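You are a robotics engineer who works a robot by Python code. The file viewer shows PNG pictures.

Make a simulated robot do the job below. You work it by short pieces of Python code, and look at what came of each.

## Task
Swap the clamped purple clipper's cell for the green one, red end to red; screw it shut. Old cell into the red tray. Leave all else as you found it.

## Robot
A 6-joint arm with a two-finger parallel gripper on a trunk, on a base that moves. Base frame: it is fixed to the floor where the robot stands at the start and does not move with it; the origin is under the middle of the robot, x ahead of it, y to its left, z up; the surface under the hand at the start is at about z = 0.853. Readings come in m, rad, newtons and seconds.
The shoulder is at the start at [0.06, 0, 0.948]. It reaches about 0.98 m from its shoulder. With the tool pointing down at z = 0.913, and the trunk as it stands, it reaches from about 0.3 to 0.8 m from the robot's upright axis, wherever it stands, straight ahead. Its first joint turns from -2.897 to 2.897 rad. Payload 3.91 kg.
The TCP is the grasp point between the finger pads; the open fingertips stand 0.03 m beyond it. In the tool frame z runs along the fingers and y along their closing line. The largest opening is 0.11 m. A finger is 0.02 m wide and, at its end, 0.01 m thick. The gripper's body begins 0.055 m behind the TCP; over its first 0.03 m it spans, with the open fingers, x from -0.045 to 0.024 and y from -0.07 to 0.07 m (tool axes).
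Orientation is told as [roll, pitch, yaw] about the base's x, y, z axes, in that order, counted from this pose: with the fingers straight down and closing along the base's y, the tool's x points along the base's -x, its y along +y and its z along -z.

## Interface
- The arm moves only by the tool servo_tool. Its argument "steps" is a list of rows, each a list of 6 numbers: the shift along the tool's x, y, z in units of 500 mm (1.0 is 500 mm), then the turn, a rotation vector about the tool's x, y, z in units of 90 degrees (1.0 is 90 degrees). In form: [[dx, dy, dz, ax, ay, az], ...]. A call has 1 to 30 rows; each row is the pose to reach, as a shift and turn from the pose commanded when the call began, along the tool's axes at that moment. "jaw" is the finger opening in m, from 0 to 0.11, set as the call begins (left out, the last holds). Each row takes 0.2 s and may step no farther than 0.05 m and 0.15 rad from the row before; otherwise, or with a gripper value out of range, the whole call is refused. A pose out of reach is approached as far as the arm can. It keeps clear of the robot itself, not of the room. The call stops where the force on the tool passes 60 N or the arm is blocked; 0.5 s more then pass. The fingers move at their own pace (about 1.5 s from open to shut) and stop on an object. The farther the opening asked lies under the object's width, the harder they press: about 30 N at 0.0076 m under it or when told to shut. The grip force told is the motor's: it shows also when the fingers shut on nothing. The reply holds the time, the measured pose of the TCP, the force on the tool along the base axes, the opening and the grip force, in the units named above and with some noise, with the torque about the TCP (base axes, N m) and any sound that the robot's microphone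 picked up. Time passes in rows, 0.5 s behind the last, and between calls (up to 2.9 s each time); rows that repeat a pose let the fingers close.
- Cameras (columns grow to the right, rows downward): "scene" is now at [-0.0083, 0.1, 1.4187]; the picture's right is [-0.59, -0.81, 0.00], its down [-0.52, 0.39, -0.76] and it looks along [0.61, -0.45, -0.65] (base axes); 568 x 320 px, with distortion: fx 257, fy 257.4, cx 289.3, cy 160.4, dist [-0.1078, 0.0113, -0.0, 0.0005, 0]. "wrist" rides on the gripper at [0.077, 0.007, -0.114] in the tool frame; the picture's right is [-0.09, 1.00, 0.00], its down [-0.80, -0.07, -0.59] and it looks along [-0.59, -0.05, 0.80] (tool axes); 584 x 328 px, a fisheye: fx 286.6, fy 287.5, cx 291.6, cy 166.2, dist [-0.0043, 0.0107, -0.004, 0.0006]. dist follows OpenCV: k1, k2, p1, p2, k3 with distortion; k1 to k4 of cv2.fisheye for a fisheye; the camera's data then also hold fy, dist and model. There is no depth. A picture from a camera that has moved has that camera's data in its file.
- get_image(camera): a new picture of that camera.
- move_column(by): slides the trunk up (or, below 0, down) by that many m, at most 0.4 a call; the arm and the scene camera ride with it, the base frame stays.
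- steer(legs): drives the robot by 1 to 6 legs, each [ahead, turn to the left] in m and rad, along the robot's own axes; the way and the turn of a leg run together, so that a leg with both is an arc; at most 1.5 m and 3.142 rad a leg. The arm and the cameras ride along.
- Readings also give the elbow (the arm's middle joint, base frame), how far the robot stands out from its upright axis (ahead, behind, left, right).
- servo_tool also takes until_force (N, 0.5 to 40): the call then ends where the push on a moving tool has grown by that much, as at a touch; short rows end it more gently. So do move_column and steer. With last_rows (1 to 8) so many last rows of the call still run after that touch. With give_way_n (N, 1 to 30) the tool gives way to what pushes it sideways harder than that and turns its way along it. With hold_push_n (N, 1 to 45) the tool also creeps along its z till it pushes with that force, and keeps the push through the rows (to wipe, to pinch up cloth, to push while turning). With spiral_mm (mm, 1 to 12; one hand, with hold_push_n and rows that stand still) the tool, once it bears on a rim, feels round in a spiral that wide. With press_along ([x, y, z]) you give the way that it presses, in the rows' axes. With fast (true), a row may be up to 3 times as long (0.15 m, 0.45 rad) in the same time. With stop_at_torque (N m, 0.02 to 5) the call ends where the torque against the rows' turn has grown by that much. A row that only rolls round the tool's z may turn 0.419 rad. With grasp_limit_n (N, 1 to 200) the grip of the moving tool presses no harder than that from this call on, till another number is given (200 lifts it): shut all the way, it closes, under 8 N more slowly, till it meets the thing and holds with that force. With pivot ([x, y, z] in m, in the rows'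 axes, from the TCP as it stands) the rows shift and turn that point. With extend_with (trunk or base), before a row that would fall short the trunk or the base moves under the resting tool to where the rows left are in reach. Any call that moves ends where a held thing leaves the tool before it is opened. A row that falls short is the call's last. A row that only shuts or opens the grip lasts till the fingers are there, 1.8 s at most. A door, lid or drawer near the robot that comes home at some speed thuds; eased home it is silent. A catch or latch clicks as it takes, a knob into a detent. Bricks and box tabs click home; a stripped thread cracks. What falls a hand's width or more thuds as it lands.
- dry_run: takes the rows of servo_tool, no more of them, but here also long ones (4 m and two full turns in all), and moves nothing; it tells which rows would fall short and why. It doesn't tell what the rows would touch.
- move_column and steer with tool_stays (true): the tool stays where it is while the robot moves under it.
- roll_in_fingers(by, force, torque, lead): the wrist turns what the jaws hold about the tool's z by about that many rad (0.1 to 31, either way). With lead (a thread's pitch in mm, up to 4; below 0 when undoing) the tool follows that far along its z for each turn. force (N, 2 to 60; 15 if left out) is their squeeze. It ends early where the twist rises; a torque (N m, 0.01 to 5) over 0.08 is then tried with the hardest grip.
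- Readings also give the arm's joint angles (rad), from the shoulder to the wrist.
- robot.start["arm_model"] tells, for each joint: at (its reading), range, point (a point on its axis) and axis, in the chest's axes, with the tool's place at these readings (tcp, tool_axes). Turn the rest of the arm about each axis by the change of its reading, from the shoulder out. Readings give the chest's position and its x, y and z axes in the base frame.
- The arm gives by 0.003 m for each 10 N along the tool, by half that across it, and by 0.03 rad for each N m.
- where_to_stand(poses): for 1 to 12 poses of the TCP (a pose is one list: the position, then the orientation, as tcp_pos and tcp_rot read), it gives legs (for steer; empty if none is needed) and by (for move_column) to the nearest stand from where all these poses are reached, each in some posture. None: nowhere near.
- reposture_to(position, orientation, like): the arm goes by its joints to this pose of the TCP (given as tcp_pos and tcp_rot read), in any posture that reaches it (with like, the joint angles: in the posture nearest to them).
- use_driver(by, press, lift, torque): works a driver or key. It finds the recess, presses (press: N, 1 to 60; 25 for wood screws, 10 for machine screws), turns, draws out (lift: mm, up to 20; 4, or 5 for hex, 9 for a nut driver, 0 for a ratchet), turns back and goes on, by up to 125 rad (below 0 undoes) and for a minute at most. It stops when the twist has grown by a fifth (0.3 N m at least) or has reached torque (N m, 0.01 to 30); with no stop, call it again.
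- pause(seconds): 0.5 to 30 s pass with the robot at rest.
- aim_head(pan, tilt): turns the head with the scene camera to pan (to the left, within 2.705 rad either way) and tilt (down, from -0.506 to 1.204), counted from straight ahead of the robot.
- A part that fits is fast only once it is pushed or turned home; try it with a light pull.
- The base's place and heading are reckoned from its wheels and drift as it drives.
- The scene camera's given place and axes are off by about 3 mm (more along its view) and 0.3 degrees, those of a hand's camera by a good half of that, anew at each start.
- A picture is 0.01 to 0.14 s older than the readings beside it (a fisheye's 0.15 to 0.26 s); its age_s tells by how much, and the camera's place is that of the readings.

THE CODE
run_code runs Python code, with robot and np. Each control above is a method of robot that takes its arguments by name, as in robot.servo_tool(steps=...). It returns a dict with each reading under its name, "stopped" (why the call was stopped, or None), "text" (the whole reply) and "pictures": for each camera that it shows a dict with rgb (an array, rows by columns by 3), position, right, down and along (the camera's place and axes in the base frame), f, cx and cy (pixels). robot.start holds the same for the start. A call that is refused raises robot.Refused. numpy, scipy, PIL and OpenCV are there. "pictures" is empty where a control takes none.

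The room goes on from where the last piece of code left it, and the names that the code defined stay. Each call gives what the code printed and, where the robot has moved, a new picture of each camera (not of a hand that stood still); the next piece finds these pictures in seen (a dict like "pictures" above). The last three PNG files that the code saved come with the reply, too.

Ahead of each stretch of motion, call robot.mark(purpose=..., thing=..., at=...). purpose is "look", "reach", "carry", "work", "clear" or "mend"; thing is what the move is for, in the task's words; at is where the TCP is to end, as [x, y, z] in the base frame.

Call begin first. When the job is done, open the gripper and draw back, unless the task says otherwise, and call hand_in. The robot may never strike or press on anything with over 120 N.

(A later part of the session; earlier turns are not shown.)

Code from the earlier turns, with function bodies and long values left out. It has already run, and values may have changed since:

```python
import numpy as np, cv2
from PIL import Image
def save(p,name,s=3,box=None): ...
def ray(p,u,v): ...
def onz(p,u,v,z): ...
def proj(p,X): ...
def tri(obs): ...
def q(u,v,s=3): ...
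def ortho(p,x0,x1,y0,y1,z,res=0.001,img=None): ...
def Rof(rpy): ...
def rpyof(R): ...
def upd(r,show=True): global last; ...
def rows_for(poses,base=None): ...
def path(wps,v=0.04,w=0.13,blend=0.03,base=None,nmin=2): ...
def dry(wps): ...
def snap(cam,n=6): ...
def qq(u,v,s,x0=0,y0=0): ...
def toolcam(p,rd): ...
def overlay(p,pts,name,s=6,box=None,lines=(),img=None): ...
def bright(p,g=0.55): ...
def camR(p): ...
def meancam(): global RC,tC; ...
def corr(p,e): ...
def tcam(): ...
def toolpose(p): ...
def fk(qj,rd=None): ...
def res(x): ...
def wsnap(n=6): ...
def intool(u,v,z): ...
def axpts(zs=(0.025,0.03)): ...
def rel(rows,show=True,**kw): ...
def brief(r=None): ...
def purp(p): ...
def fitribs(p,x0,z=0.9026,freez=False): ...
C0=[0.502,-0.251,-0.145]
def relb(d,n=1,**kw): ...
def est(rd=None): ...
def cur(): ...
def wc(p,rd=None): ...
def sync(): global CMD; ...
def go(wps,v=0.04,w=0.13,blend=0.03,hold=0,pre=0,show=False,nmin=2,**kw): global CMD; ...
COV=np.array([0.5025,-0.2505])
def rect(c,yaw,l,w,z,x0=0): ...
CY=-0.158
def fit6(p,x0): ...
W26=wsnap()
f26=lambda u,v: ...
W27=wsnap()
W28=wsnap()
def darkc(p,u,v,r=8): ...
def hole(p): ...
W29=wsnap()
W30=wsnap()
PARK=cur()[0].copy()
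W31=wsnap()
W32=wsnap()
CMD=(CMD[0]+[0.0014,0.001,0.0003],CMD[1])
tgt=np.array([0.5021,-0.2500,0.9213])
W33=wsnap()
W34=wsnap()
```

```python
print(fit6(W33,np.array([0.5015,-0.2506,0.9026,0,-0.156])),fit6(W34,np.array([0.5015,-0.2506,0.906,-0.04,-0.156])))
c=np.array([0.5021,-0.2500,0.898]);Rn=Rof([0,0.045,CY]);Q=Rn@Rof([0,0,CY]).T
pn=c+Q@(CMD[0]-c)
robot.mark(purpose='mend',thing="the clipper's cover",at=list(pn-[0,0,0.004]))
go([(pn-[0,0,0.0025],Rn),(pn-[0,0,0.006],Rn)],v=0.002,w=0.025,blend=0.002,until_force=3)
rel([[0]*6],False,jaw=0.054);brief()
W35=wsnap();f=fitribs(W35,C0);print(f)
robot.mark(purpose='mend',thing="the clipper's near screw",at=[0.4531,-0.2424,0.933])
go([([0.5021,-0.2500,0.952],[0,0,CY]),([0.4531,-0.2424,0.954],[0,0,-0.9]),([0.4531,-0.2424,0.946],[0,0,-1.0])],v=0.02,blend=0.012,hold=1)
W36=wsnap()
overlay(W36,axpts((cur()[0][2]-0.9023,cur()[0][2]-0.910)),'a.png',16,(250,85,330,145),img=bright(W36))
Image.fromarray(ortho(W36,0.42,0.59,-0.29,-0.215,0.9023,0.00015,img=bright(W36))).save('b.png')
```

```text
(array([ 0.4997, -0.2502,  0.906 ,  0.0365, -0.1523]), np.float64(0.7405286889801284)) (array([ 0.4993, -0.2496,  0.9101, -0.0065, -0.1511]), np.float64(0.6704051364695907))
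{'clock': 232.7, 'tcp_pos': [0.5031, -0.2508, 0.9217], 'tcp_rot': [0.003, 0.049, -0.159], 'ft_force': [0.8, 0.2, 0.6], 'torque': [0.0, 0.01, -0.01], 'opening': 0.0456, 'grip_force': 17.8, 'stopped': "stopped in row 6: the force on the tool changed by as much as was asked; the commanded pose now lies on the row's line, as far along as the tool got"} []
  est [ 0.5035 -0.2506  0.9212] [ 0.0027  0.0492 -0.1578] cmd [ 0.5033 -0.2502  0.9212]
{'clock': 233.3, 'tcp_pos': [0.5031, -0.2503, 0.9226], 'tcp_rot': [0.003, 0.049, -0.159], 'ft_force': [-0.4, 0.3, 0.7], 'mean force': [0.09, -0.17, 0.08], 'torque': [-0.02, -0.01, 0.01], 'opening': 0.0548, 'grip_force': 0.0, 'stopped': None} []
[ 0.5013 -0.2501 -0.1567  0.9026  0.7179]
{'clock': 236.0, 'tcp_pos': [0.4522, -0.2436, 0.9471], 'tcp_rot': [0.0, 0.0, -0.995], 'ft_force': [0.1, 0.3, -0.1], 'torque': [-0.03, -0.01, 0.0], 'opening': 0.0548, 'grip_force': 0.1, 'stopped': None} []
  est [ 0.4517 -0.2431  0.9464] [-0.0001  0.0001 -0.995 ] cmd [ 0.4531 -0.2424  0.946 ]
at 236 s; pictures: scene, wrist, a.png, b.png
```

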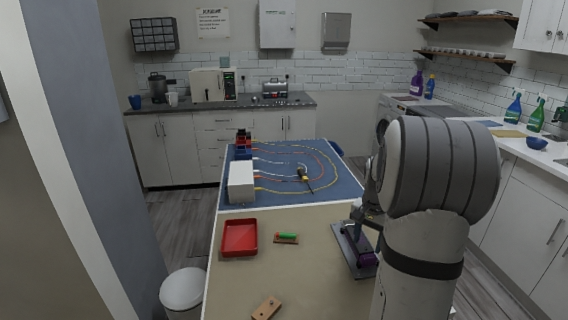

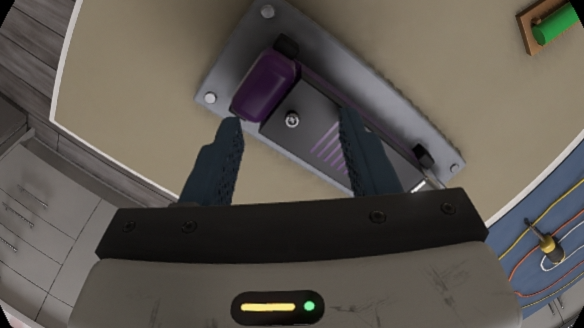

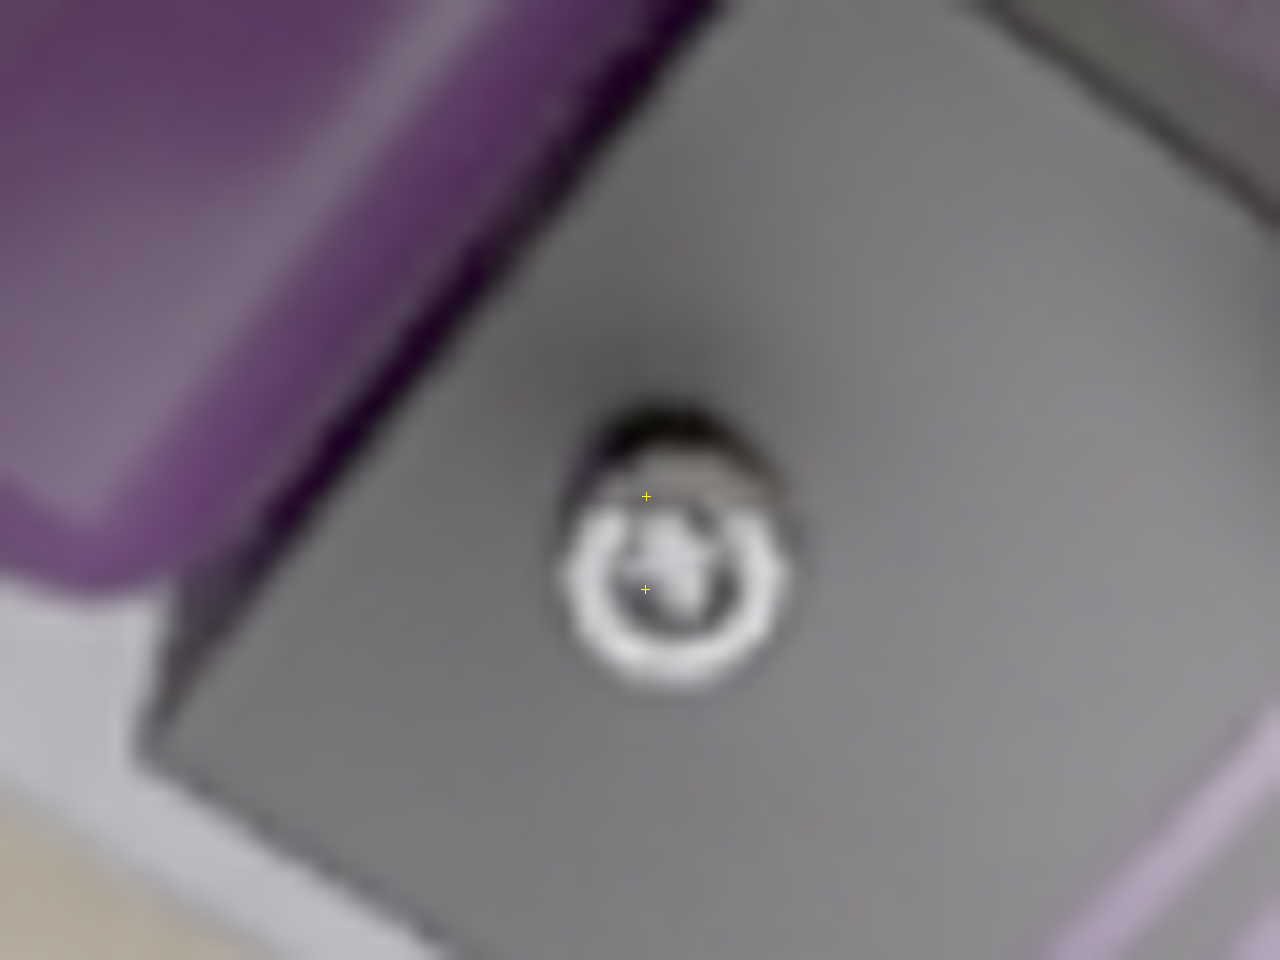

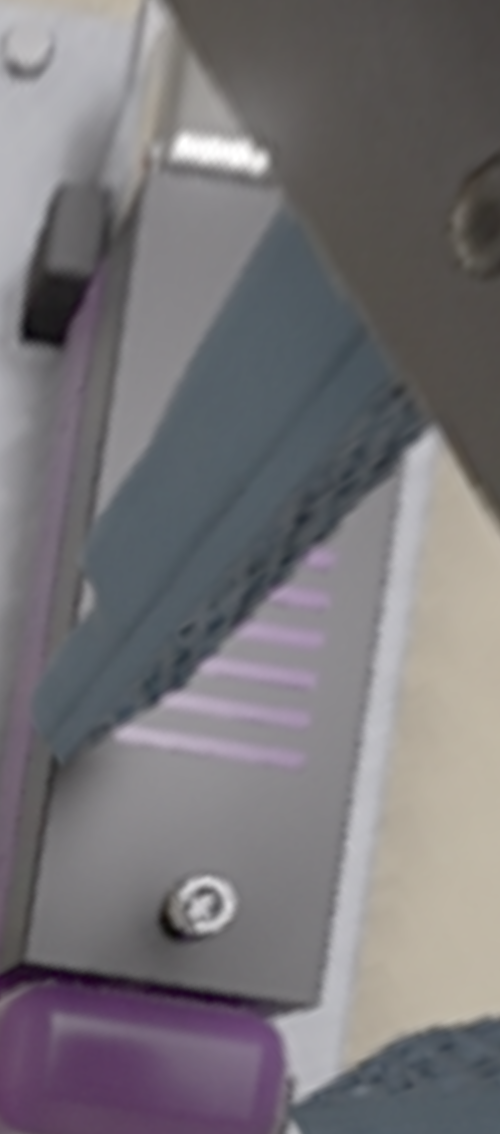

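```python
X=onz(W36,*qq(675,580,16,250,85),0.9092);print(X)
tgt=np.array([0.4533,-0.2423,0.9338])
go([(tgt,[0,0,-1.0])],v=0.004,jaw=0.016)
r=upd(robot.roll_in_fingers(by=-25,force=22,lead=-0.8))
W37=wsnap();print(cur()[0],fitribs(W37,C0))
overlay(W37,axpts((cur()[0][2]-0.9023,0.025)),'a.png',16,(250,95,330,155),img=bright(W37))
```

```text
[ 0.4528 -0.2426  0.9092]
{'clock': 237.5, 'tcp_pos': [0.4519, -0.2423, 0.9352], 'tcp_rot': [-0.002, 0.002, -0.995], 'ft_force': [-0.3, 0.5, 0.4], 'torque': [-0.01, 0.04, -0.01], 'opening': 0.0182, 'grip_force': 0.0, 'stopped': None} []
  est [ 0.4524 -0.2424  0.9348] [-0.0011  0.0011 -0.995 ] cmd [ 0.4533 -0.2423  0.9338]
clock: 250.2
tcp_pos: [0.452, -0.2436, 0.9403]
tcp_rot: [0.0, -0.003, 1.973]
ft_force: [0.2, 0.3, -0.9]
torque: [0.02, -0.01, -0.01]
opening: 0.008
grip_force: 22.3
joint angles: [0.553, 0.255, 0.0, 1.925, -0.002, 0.963, -2.527]
elbow: [0.1769, -0.0743, 1.3238]
trunk travel left (down, up): [-0.373, 0.237]
robot x, y, heading: [-0.0009, 0.0008, -0.0]
stands out: [0.514, 0.26, 0.263, 0.343]
chest position: [0.0003, 0.0, 0.9472]
chest axes: [[1.0, 0.0, -0.0001], [0.0, 1.0, 0.0], [0.0001, 0.0, 1.0]]
head pan, tilt: [-0.298, 0.45]
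fingers rolled: -6.109
strokes: 3
stopped: it has come off its thread and is still held
[ 0.453  -0.2434  0.9398] [ 0.5021 -0.2503 -0.1565  0.9026  0.9507]
at 250 s; pictures: scene, wrist, a.png
```

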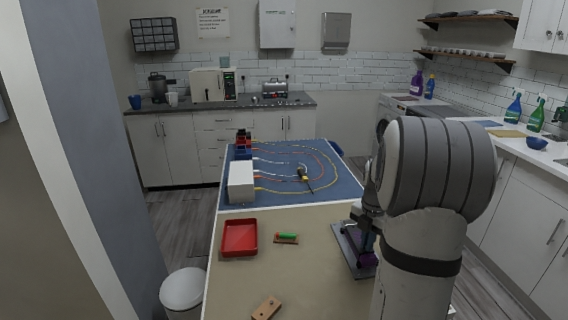

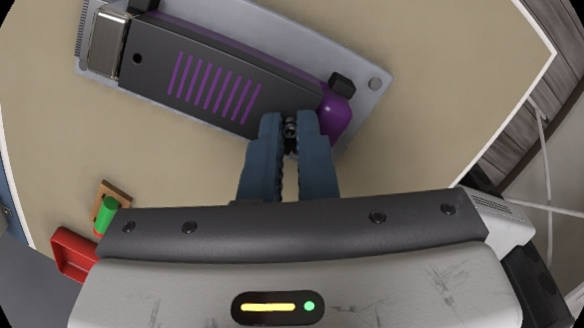

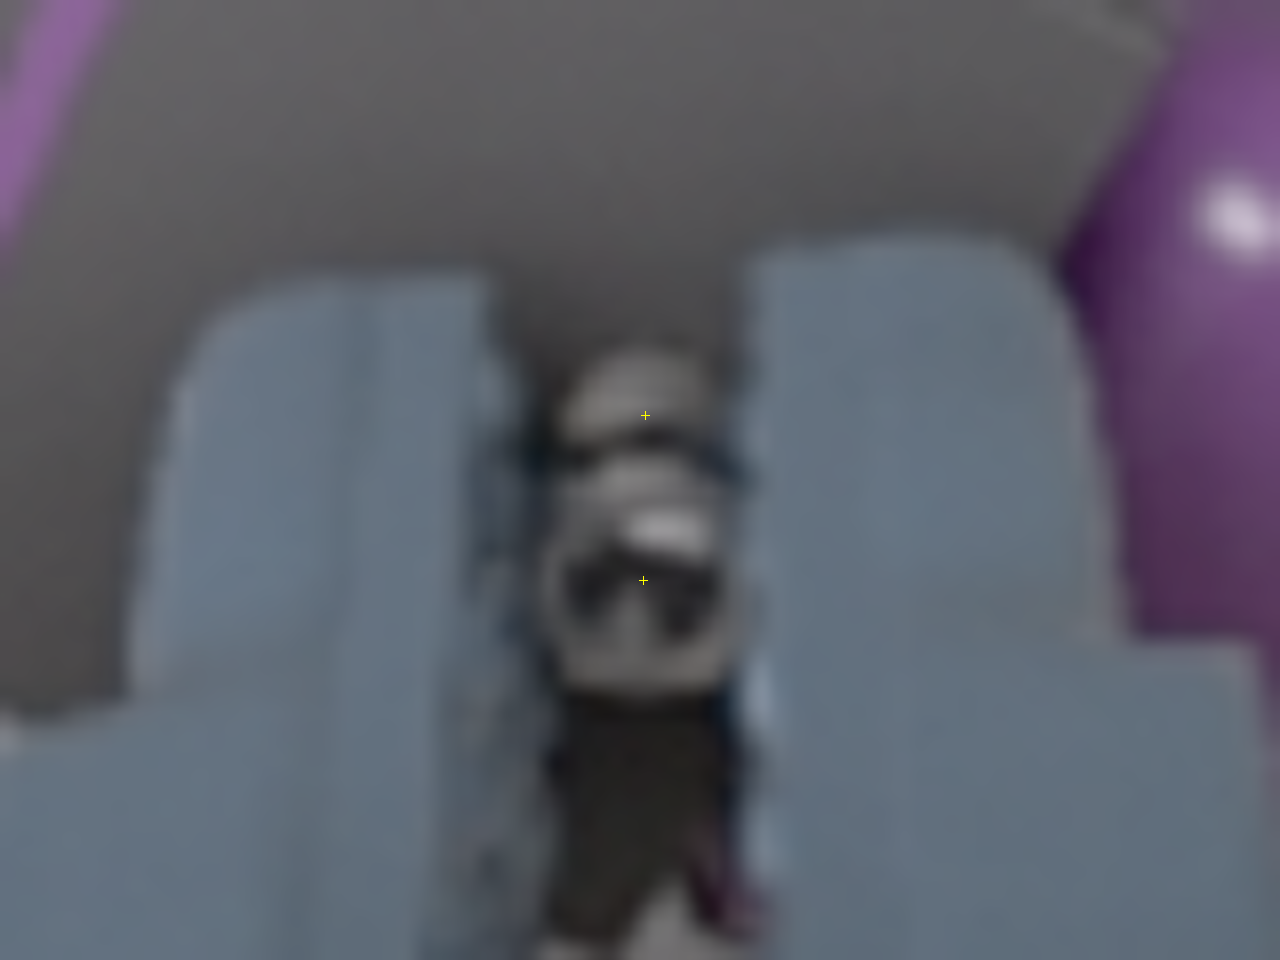

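```python
ZB=0.8722
h1=onz(W26,*darkc(W26,285.5,94),ZB);h2=onz(W26,*darkc(W26,331.4,107.5),ZB);D12=h1-h2
for p in(W27,W28,W29,W30,W31):print(hole(p)-D12)
H2=np.mean([hole(p)-D12 for p in(W26,W27,W28,W30,W31)],0);print(H2)
sync();p0=CMD[0].copy();CMD=(p0,Rof([0,-0.001,1.973]))
robot.mark(purpose='carry',thing="the clipper's near screw",at=[H2[0],H2[1],0.9055])
go([(p0+[0,0,0.045],[0,0,1.973]),([H2[0],H2[1],0.975],[0,0,1.05]),([H2[0],H2[1],0.928],[0,0,1.0])],v=0.025,blend=0.02,hold=2)
W38=wsnap()
overlay(W38,axpts((0.03,0.048,cur()[0][2]-ZB))+[H2],'a.png',16,(230,75,330,145),img=bright(W38,0.7))
```

```text
[0.373  0.0741 0.8722]
[0.372  0.0758 0.8722]
[0.3709 0.0774 0.8722]
[0.3721 0.0757 0.8722]
[0.3722 0.0766 0.8722]
[0.3722 0.0754 0.8722]
{'clock': 254.7, 'tcp_pos': [0.3722, 0.0746, 0.9295], 'tcp_rot': [0.003, 0.006, 1.005], 'ft_force': [-0.4, -1.2, 0.8], 'mean force': [-0.08, -0.03, -0.03], 'torque': [0.01, 0.02, 0.02], 'opening': 0.008, 'grip_force': 22.6, 'stopped': None} []
  est [0.3727 0.0748 0.9285] [0.0025 0.0057 1.005 ] cmd [0.3722 0.0754 0.928 ]
at 255 s; pictures: scene, wrist, a.png
```

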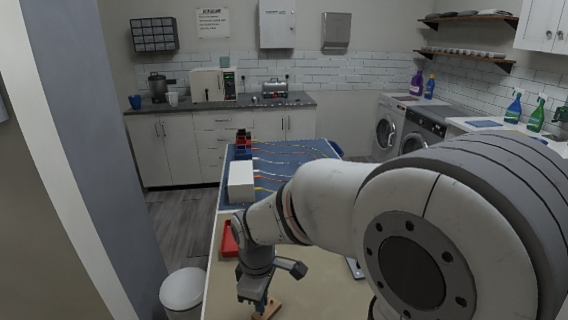

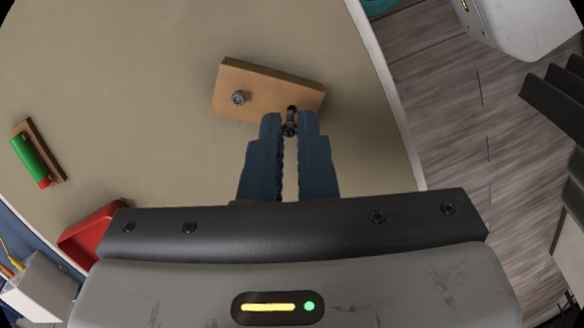

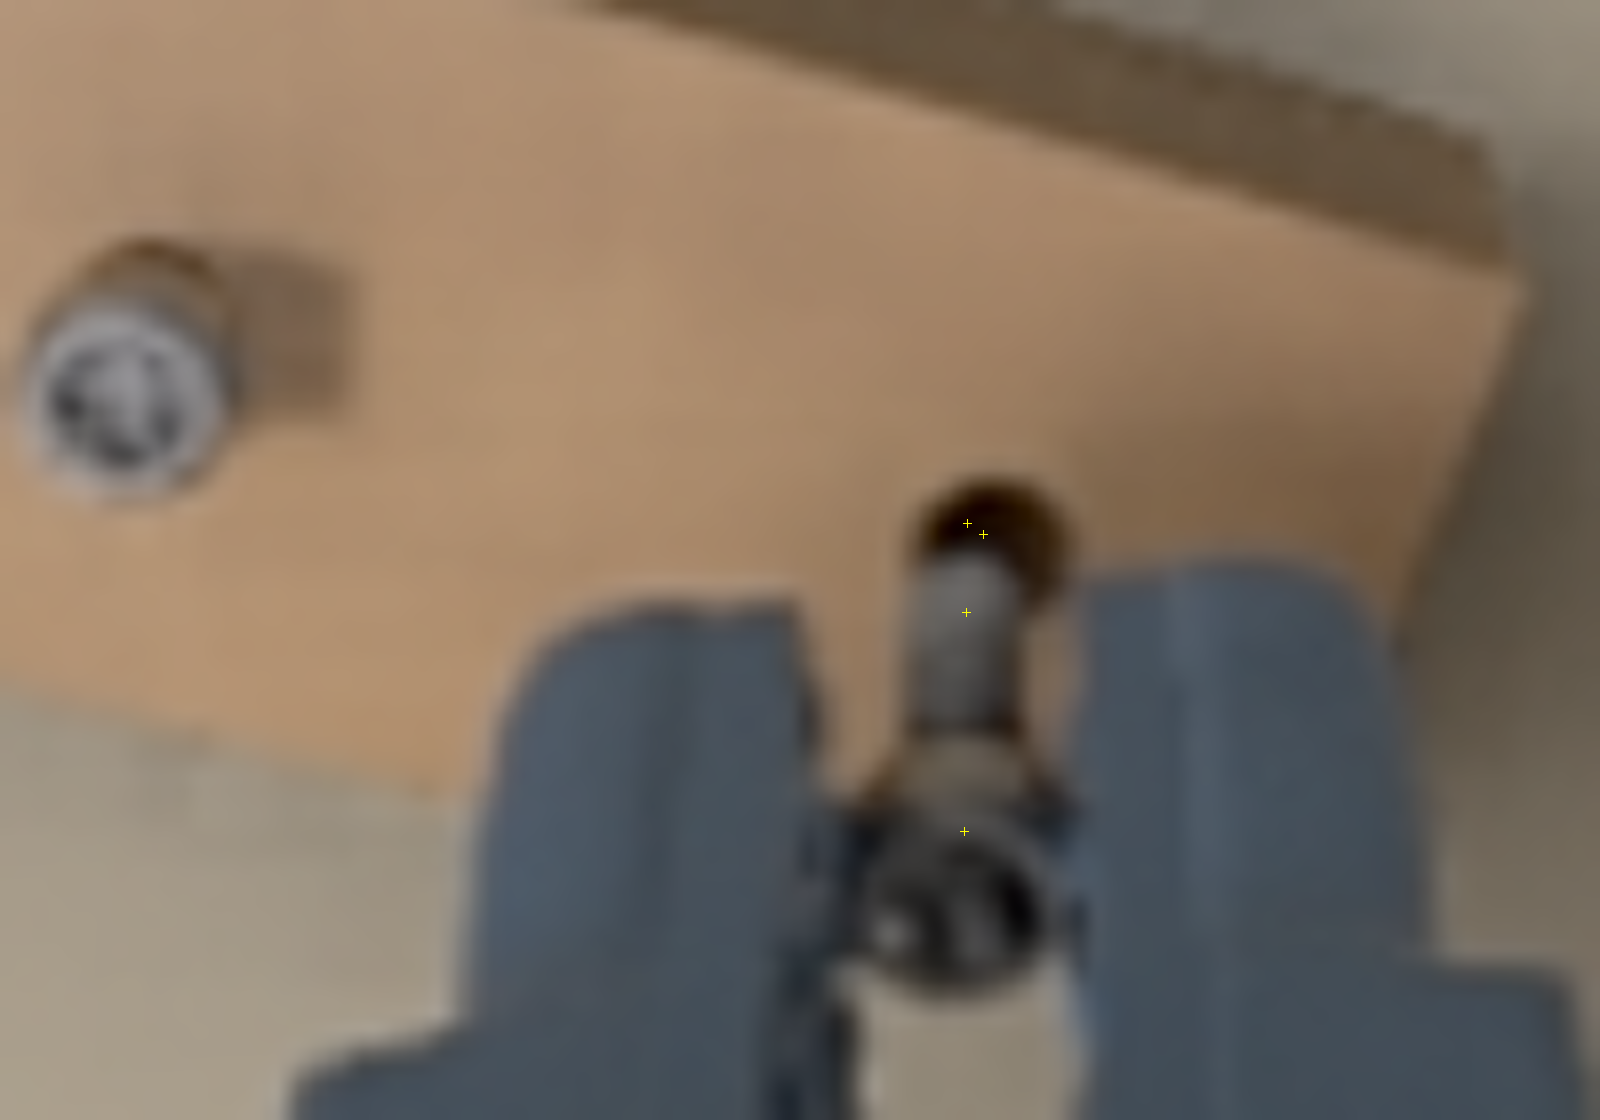

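```python
X=onz(W38,*qq(992,548,16,230,75),ZB);d=X-axpts((cur()[0][2]-ZB,))[0];print(X,d)
t=CMD[0]+0.75*d
go([([t[0],t[1],0.925],[0,0,1.0]),([t[0],t[1],0.904],[0,0,1.0])],v=0.002,blend=0.001,until_force=1.5)
W39=wsnap()
overlay(W39,axpts((0.03,0.048,cur()[0][2]-ZB))+[X],'a.png',16,(230,75,330,145),img=bright(W39,0.7))
```

```text
[0.3723 0.0761 0.8722] [-0.0001  0.0015 -0.    ]
{'clock': 256.7, 'tcp_pos': [0.3704, 0.0777, 0.9176], 'tcp_rot': [0.003, 0.006, 1.005], 'ft_force': [-0.5, -0.3, 1.1], 'torque': [-0.01, 0.02, 0.0], 'opening': 0.008, 'grip_force': 22.2, 'stopped': "stopped in row 8: the force on the tool changed by as much as was asked; the commanded pose now lies on the row's line, as far along as the tool got"} []
  est [0.3705 0.0773 0.9176] [0.0028 0.0061 1.0046] cmd [0.3721 0.0765 0.9176]
at 257 s; pictures: scene, wrist, a.png
```

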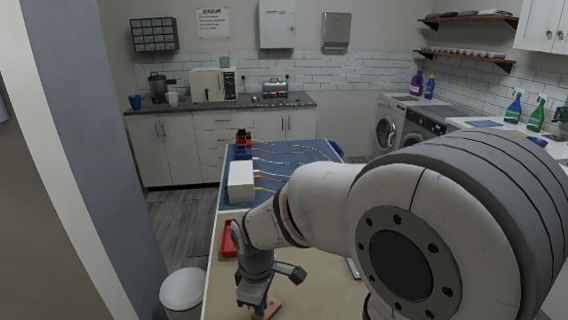

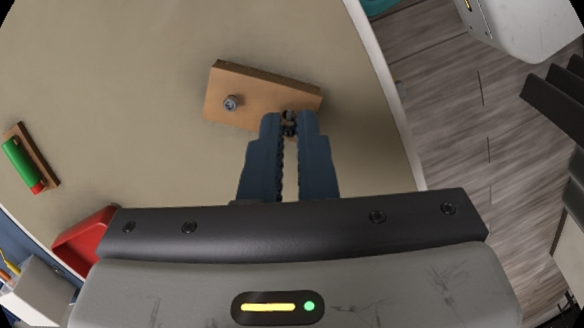

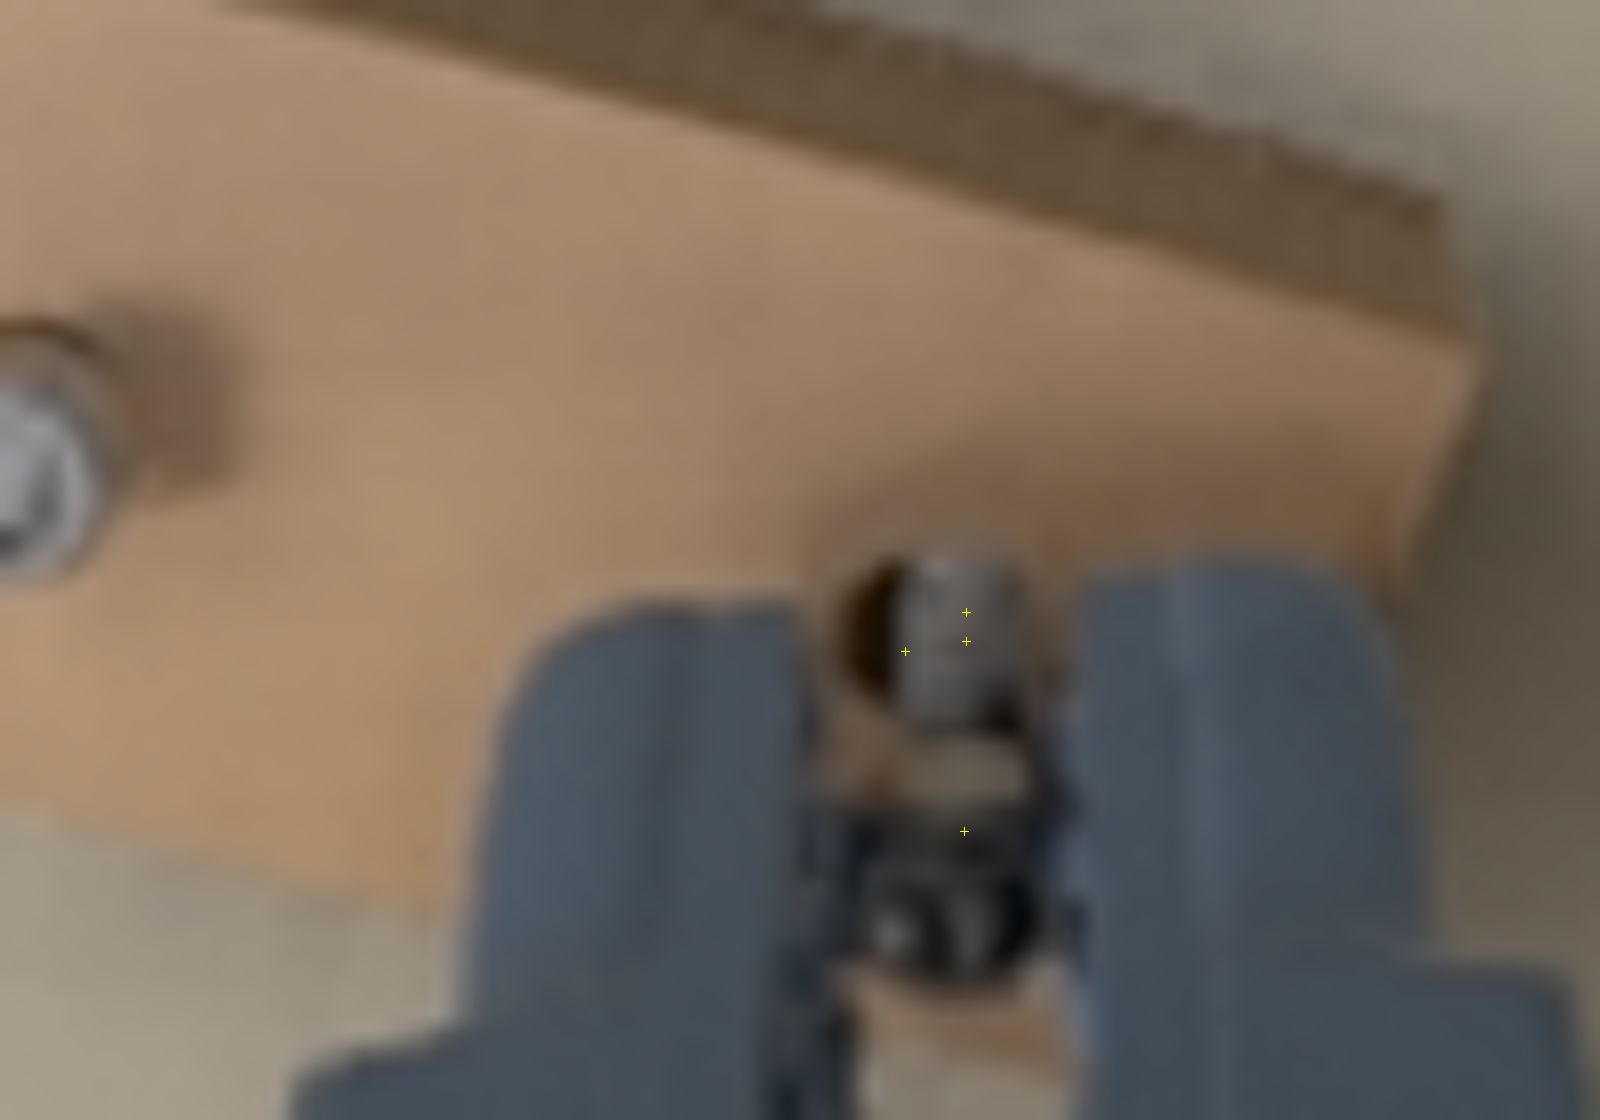

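```python
t=CMD[0]+[0.0013,0.0,0.0008]
go([(t,[0,0,1.0])],v=0.002,hold=1)
W40=wsnap()
overlay(W40,axpts((0.03,0.048)),'a.png',16,(250,85,330,145),img=bright(W40,0.7))
```

```text
{'clock': 257.6, 'tcp_pos': [0.371, 0.0779, 0.9165], 'tcp_rot': [0.003, 0.006, 1.005], 'ft_force': [0.2, -0.2, 0.8], 'torque': [-0.02, 0.0, -0.02], 'opening': 0.008, 'grip_force': 22.7, 'stopped': None} []
  est [0.3716 0.0771 0.9176] [0.0025 0.0057 1.0051] cmd [0.3734 0.0765 0.9184]
at 258 s; pictures: scene, wrist, a.png
```

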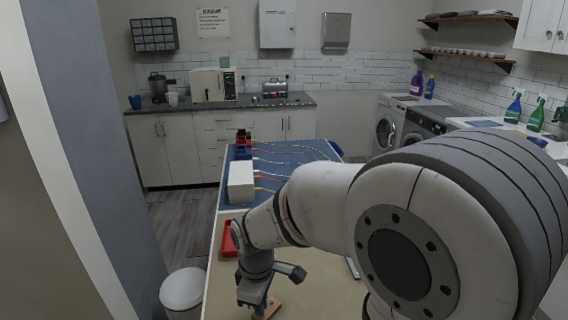

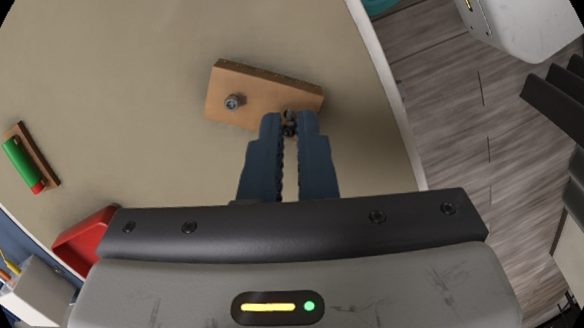

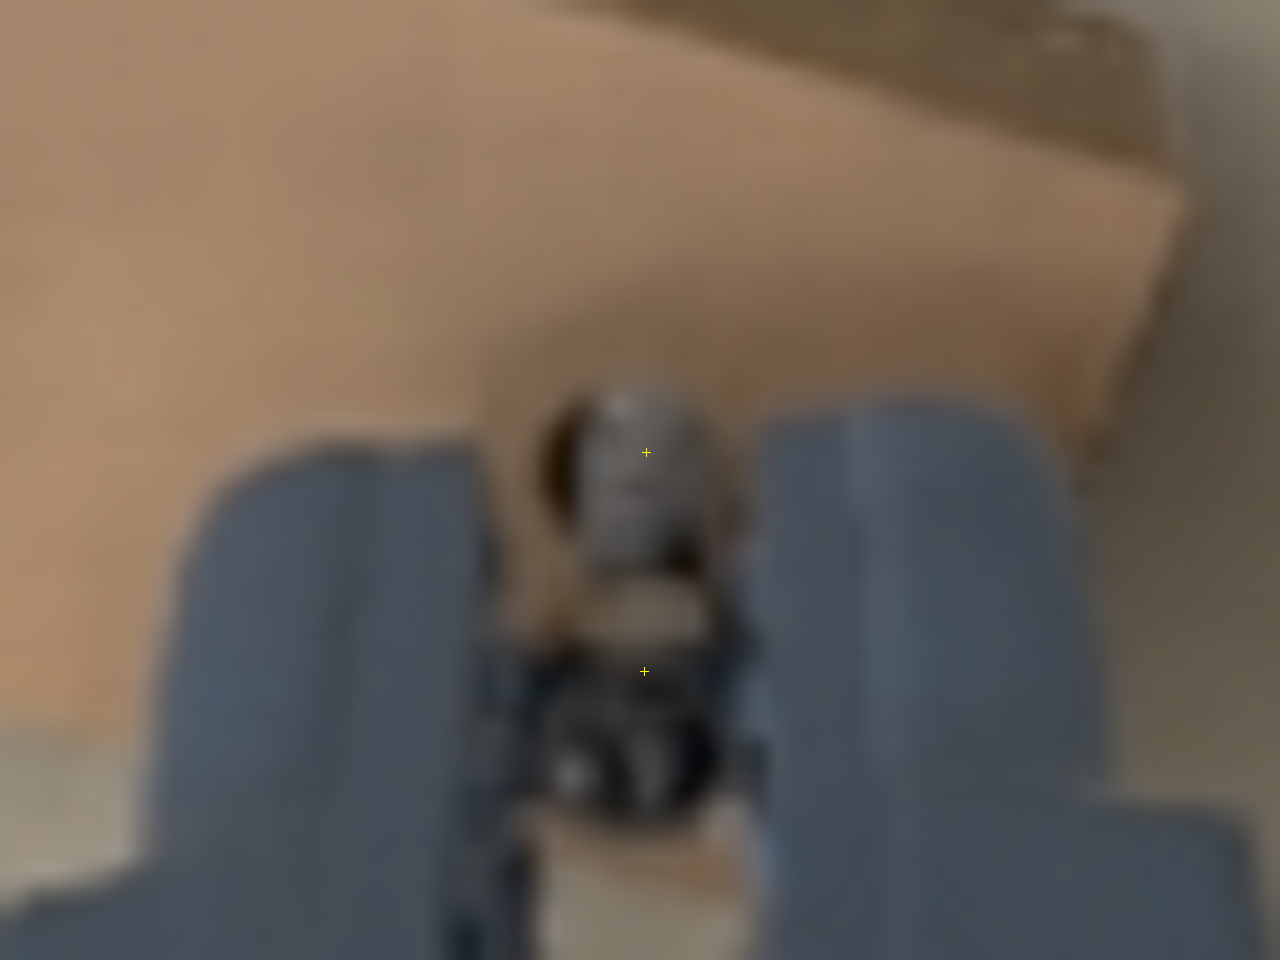

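```python
t=CMD[0]+[0.0008,0.0003,0.0]
ps=[(t,CMD[1])]*2+[(t-[0,0,z],CMD[1]) for z in(0.001,0.002,0.004,0.006,0.008,0.010,0.012,0.0135,0.0145)]
def run(ps,**kw):
    global CMD
    r=upd(robot.servo_tool(steps=[[float(x) for x in r] for r in rows_for(ps,CMD)],**kw),False);brief()
    CMD=ps[-1] if not r['stopped'] else (np.r_[ps[-1][0][:2],cur()[0][2]],ps[-1][1])
    print('  est',cur()[0],rpyof(cur()[1]),'cmd',CMD[0]);return r
run(ps,until_force=1.5)
W41=wsnap()
overlay(W41,axpts((0.03,0.048)),'a.png',16,(250,85,330,145),img=bright(W41,0.7))
```

```text
{'clock': 260.1, 'tcp_pos': [0.3732, 0.0785, 0.906], 'tcp_rot': [0.003, 0.006, 1.005], 'ft_force': [0.3, -0.1, 0.2], 'torque': [-0.03, 0.0, -0.01], 'opening': 0.008, 'grip_force': 22.1, 'stopped': None} []
  est [0.3733 0.0776 0.9056] [0.0018 0.0049 1.0051] cmd [0.3742 0.0768 0.9039]
at 260 s; pictures: scene, wrist, a.png
```

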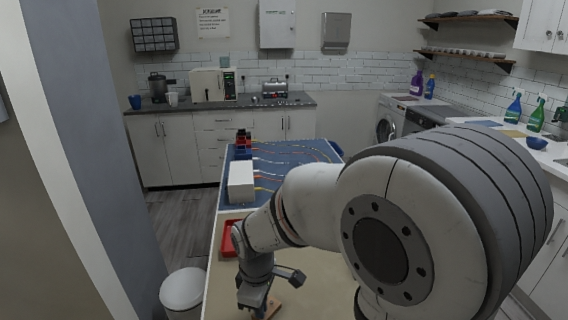

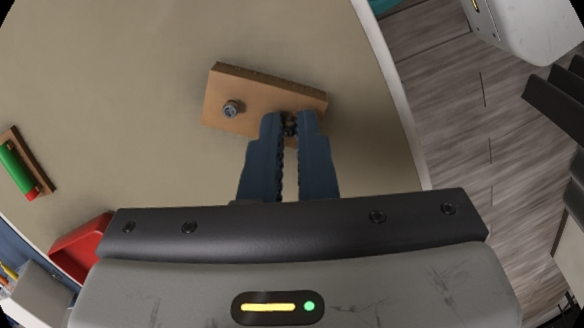

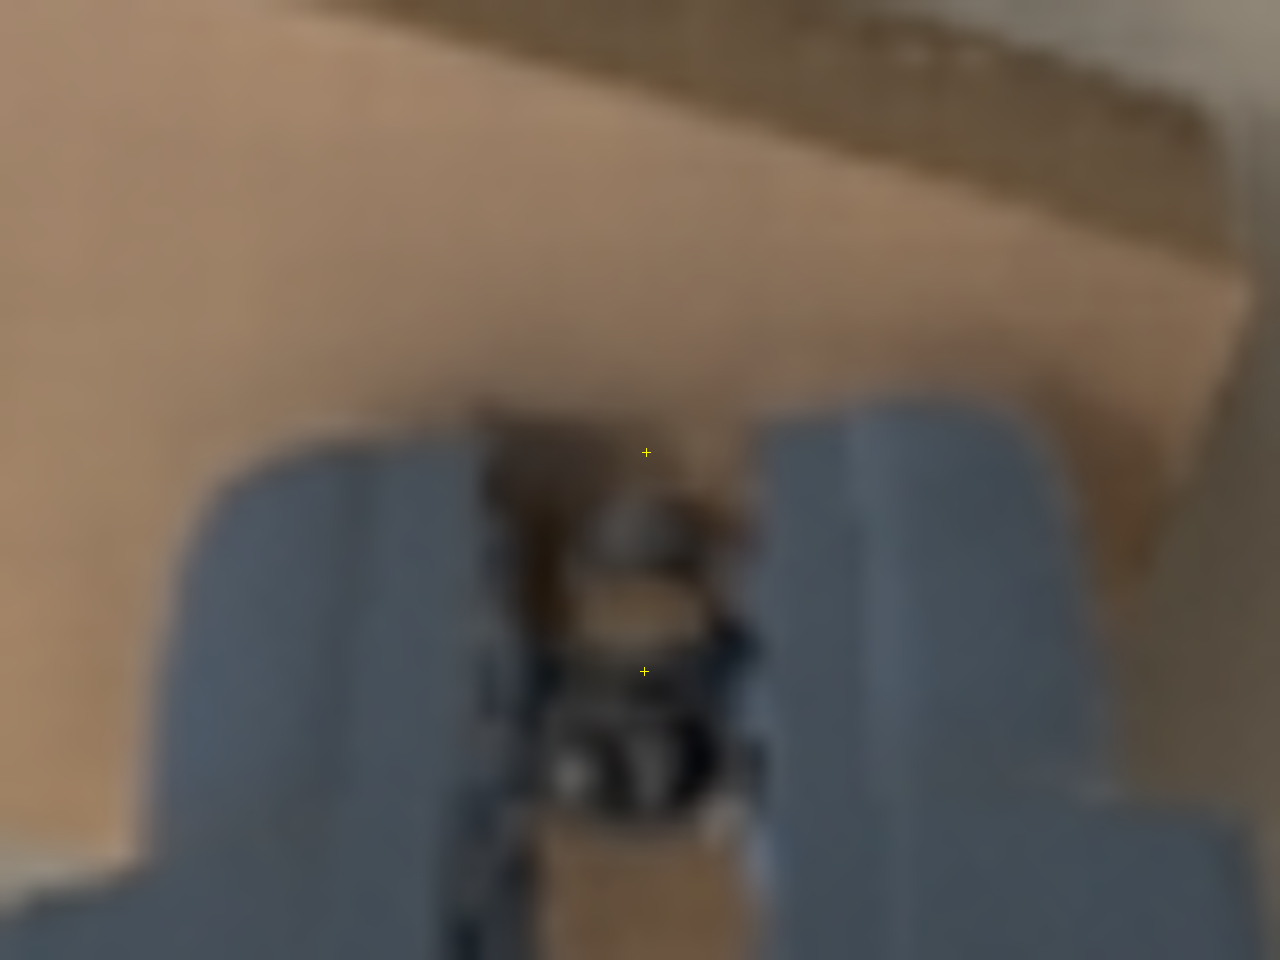

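```python
PARK2=cur()[0].copy()
robot.mark(purpose='clear',thing="the clipper's near screw",at=list(PARK2+[0,0,0.04]))
rel([[0]*6],False,jaw=0.018);brief()
W42=wsnap()
overlay(W42,axpts((0.025,0.03)),'a.png',12,(210,75,330,155),img=bright(W42,0.7))
CMD=(CMD[0]+[-0.001,0.0005,0.0005],CMD[1])
robot.mark(purpose='reach',thing="the clipper's cover",at=[COV[0],COV[1],0.921])
go([(CMD[0]+[0,0,0.06],[0,0,0.85]),([0.5021,-0.2503,0.97],[0,0,CY+0.03]),([0.5021,-0.2503,0.943],[0,0,CY])],v=0.035,blend=0.03,hold=1,jaw=0.058)
W43=wsnap();print(fitribs(W43,C0))
save(bright(W43,0.7),'b.png',6,(200,0,380,210))
```

```text
{'clock': 260.9, 'tcp_pos': [0.3732, 0.0785, 0.9057], 'tcp_rot': [0.003, 0.006, 1.005], 'ft_force': [0.4, -0.2, 0.7], 'mean force': [0.17, 0.05, 0.02], 'torque': [0.0, 0.02, -0.01], 'opening': 0.018, 'grip_force': 0.1, 'stopped': None} []
{'clock': 264.3, 'tcp_pos': [0.5011, -0.25, 0.9426], 'tcp_rot': [0.002, 0.002, -0.155], 'ft_force': [-0.2, -0.3, 0.0], 'torque': [0.0, 0.01, 0.02], 'opening': 0.0581, 'grip_force': 0.0, 'stopped': None} []
  est [ 0.5017 -0.2499  0.9423] [ 0.0023  0.0022 -0.1555] cmd [ 0.5021 -0.2503  0.943 ]
[ 0.4995 -0.2494 -0.165   0.9026  0.7666]
at 264 s; pictures: scene, wrist, a.png, b.png
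```

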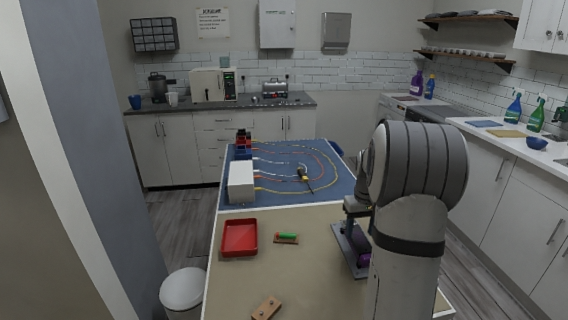

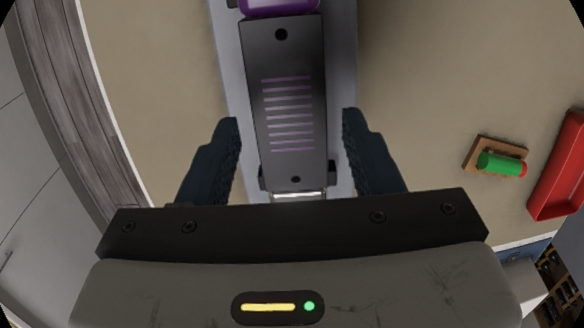

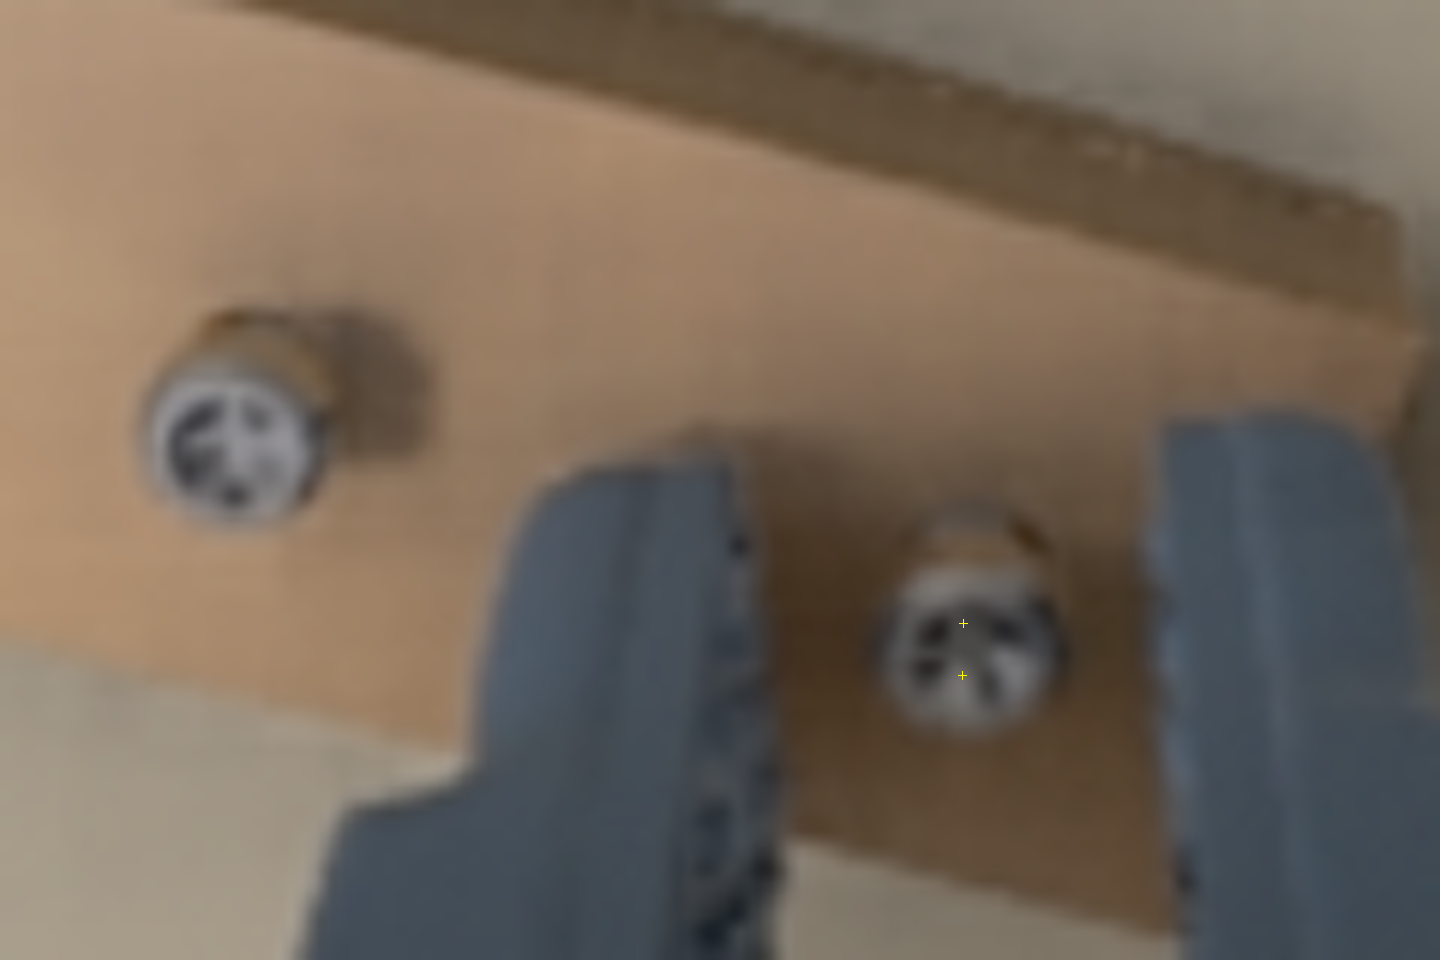

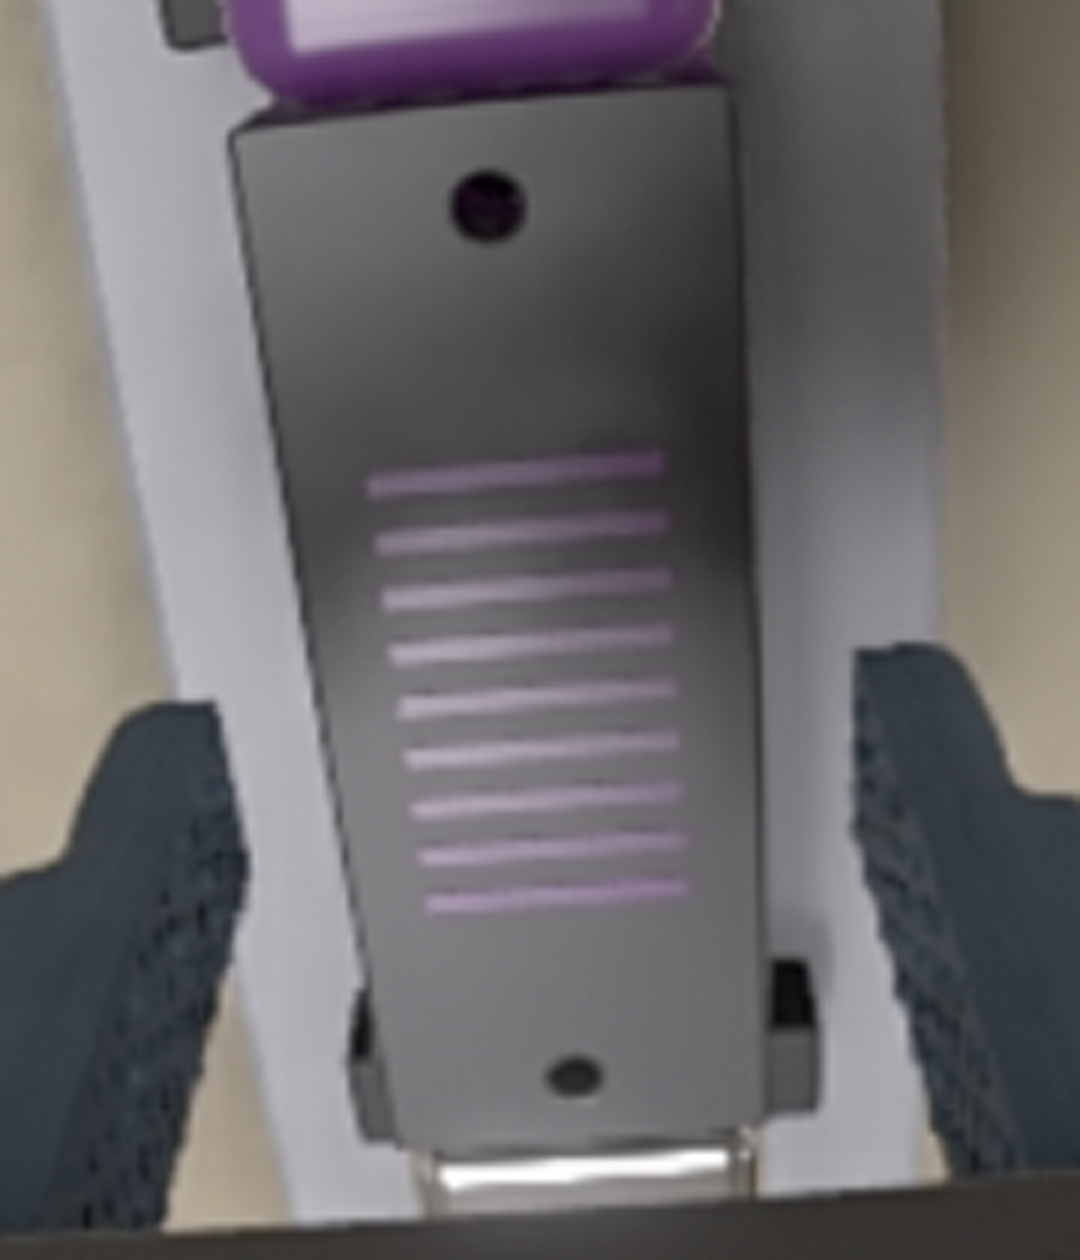

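```python
tgt=np.array([0.5005,-0.2500,0.9213])
go([(tgt,[0,0,CY])],v=0.012,jaw=0.054)
rel([[0]*6],False,jaw=0.0,grasp_limit_n=20);brief()
W44=wsnap();print(fitribs(W44,C0),cur()[0])
LAY=np.array([0.475,-0.13,0.888])
robot.mark(purpose='carry',thing="the clipper's cover",at=list(LAY))
r=go([(tgt+[0,0,0.022],[0,0,CY])],v=0.005,until_force=4)
W45=wsnap()
if not r['stopped']:
    go([(tgt+[0,0,0.04],[0,0,CY]),([LAY[0],LAY[1],0.955],[0,0,CY]),(LAY+[0,0,0.012],[0,0,CY])],v=0.03,blend=0.025)
    go([(LAY-[0,0,0.006],[0,0,CY])],v=0.004,until_force=2.5)
W46=wsnap();S9=snap('scene',8)
save(W46,'a.png',3);save(S9,'b.png',12,(320,205,400,290))
```

```text
{'clock': 265.6, 'tcp_pos': [0.501, -0.2504, 0.921], 'tcp_rot': [0.002, 0.002, -0.155], 'ft_force': [0.4, -0.3, -0.1], 'torque': [-0.01, 0.01, 0.01], 'opening': 0.0539, 'grip_force': 0.1, 'stopped': None} []
  est [ 0.5013 -0.2497  0.9203] [ 0.0023  0.0022 -0.155 ] cmd [ 0.5005 -0.25    0.9213]
{'clock': 266.4, 'tcp_pos': [0.5014, -0.2505, 0.9213], 'tcp_rot': [0.002, 0.002, -0.155], 'ft_force': [-0.5, -0.6, -0.1], 'mean force': [-0.17, -0.18, -0.02], 'torque': [0.0, 0.04, -0.02], 'opening': 0.0453, 'grip_force': 16.9, 'stopped': None} []
[ 0.5023 -0.2497 -0.1578  0.9026  0.7211] [ 0.5017 -0.2499  0.9209]
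{'clock': 268.3, 'tcp_pos': [0.5026, -0.2506, 0.9427], 'tcp_rot': [0.002, 0.002, -0.155], 'ft_force': [-0.5, -0.1, -0.3], 'torque': [0.02, 0.0, 0.01], 'opening': 0.0453, 'grip_force': 17.1, 'stopped': None} []
  est [ 0.5022 -0.2509  0.9431] [ 0.0021  0.0018 -0.156 ] cmd [ 0.5005 -0.25    0.9433]
{'clock': 270.6, 'tcp_pos': [0.4756, -0.1289, 0.8991], 'tcp_rot': [0.002, 0.002, -0.155], 'ft_force': [0.2, 0.7, 0.1], 'torque': [0.01, 0.01, 0.0], 'opening': 0.0453, 'grip_force': 17.3, 'stopped': None} []
  est [ 0.4751 -0.1291  0.8997] [ 0.0019  0.0025 -0.1551] cmd [ 0.475 -0.13   0.9  ]
{'clock': 272.4, 'tcp_pos': [0.474, -0.1289, 0.8857], 'tcp_rot': [0.002, 0.003, -0.155], 'ft_force': [-0.9, -0.1, 0.3], 'torque': [-0.02, 0.05, -0.02], 'opening': 0.0453, 'grip_force': 17.0, 'stopped': "stopped in row 7: the force on the tool changed by as much as was asked; the commanded pose now lies on the row's line, as far along as the tool got"} []
  est [ 0.4749 -0.1298  0.8863] [ 0.0018  0.002  -0.1552] cmd [ 0.475  -0.13    0.8863]
at 272 s; pictures: scene, wrist, a.png, b.png
```

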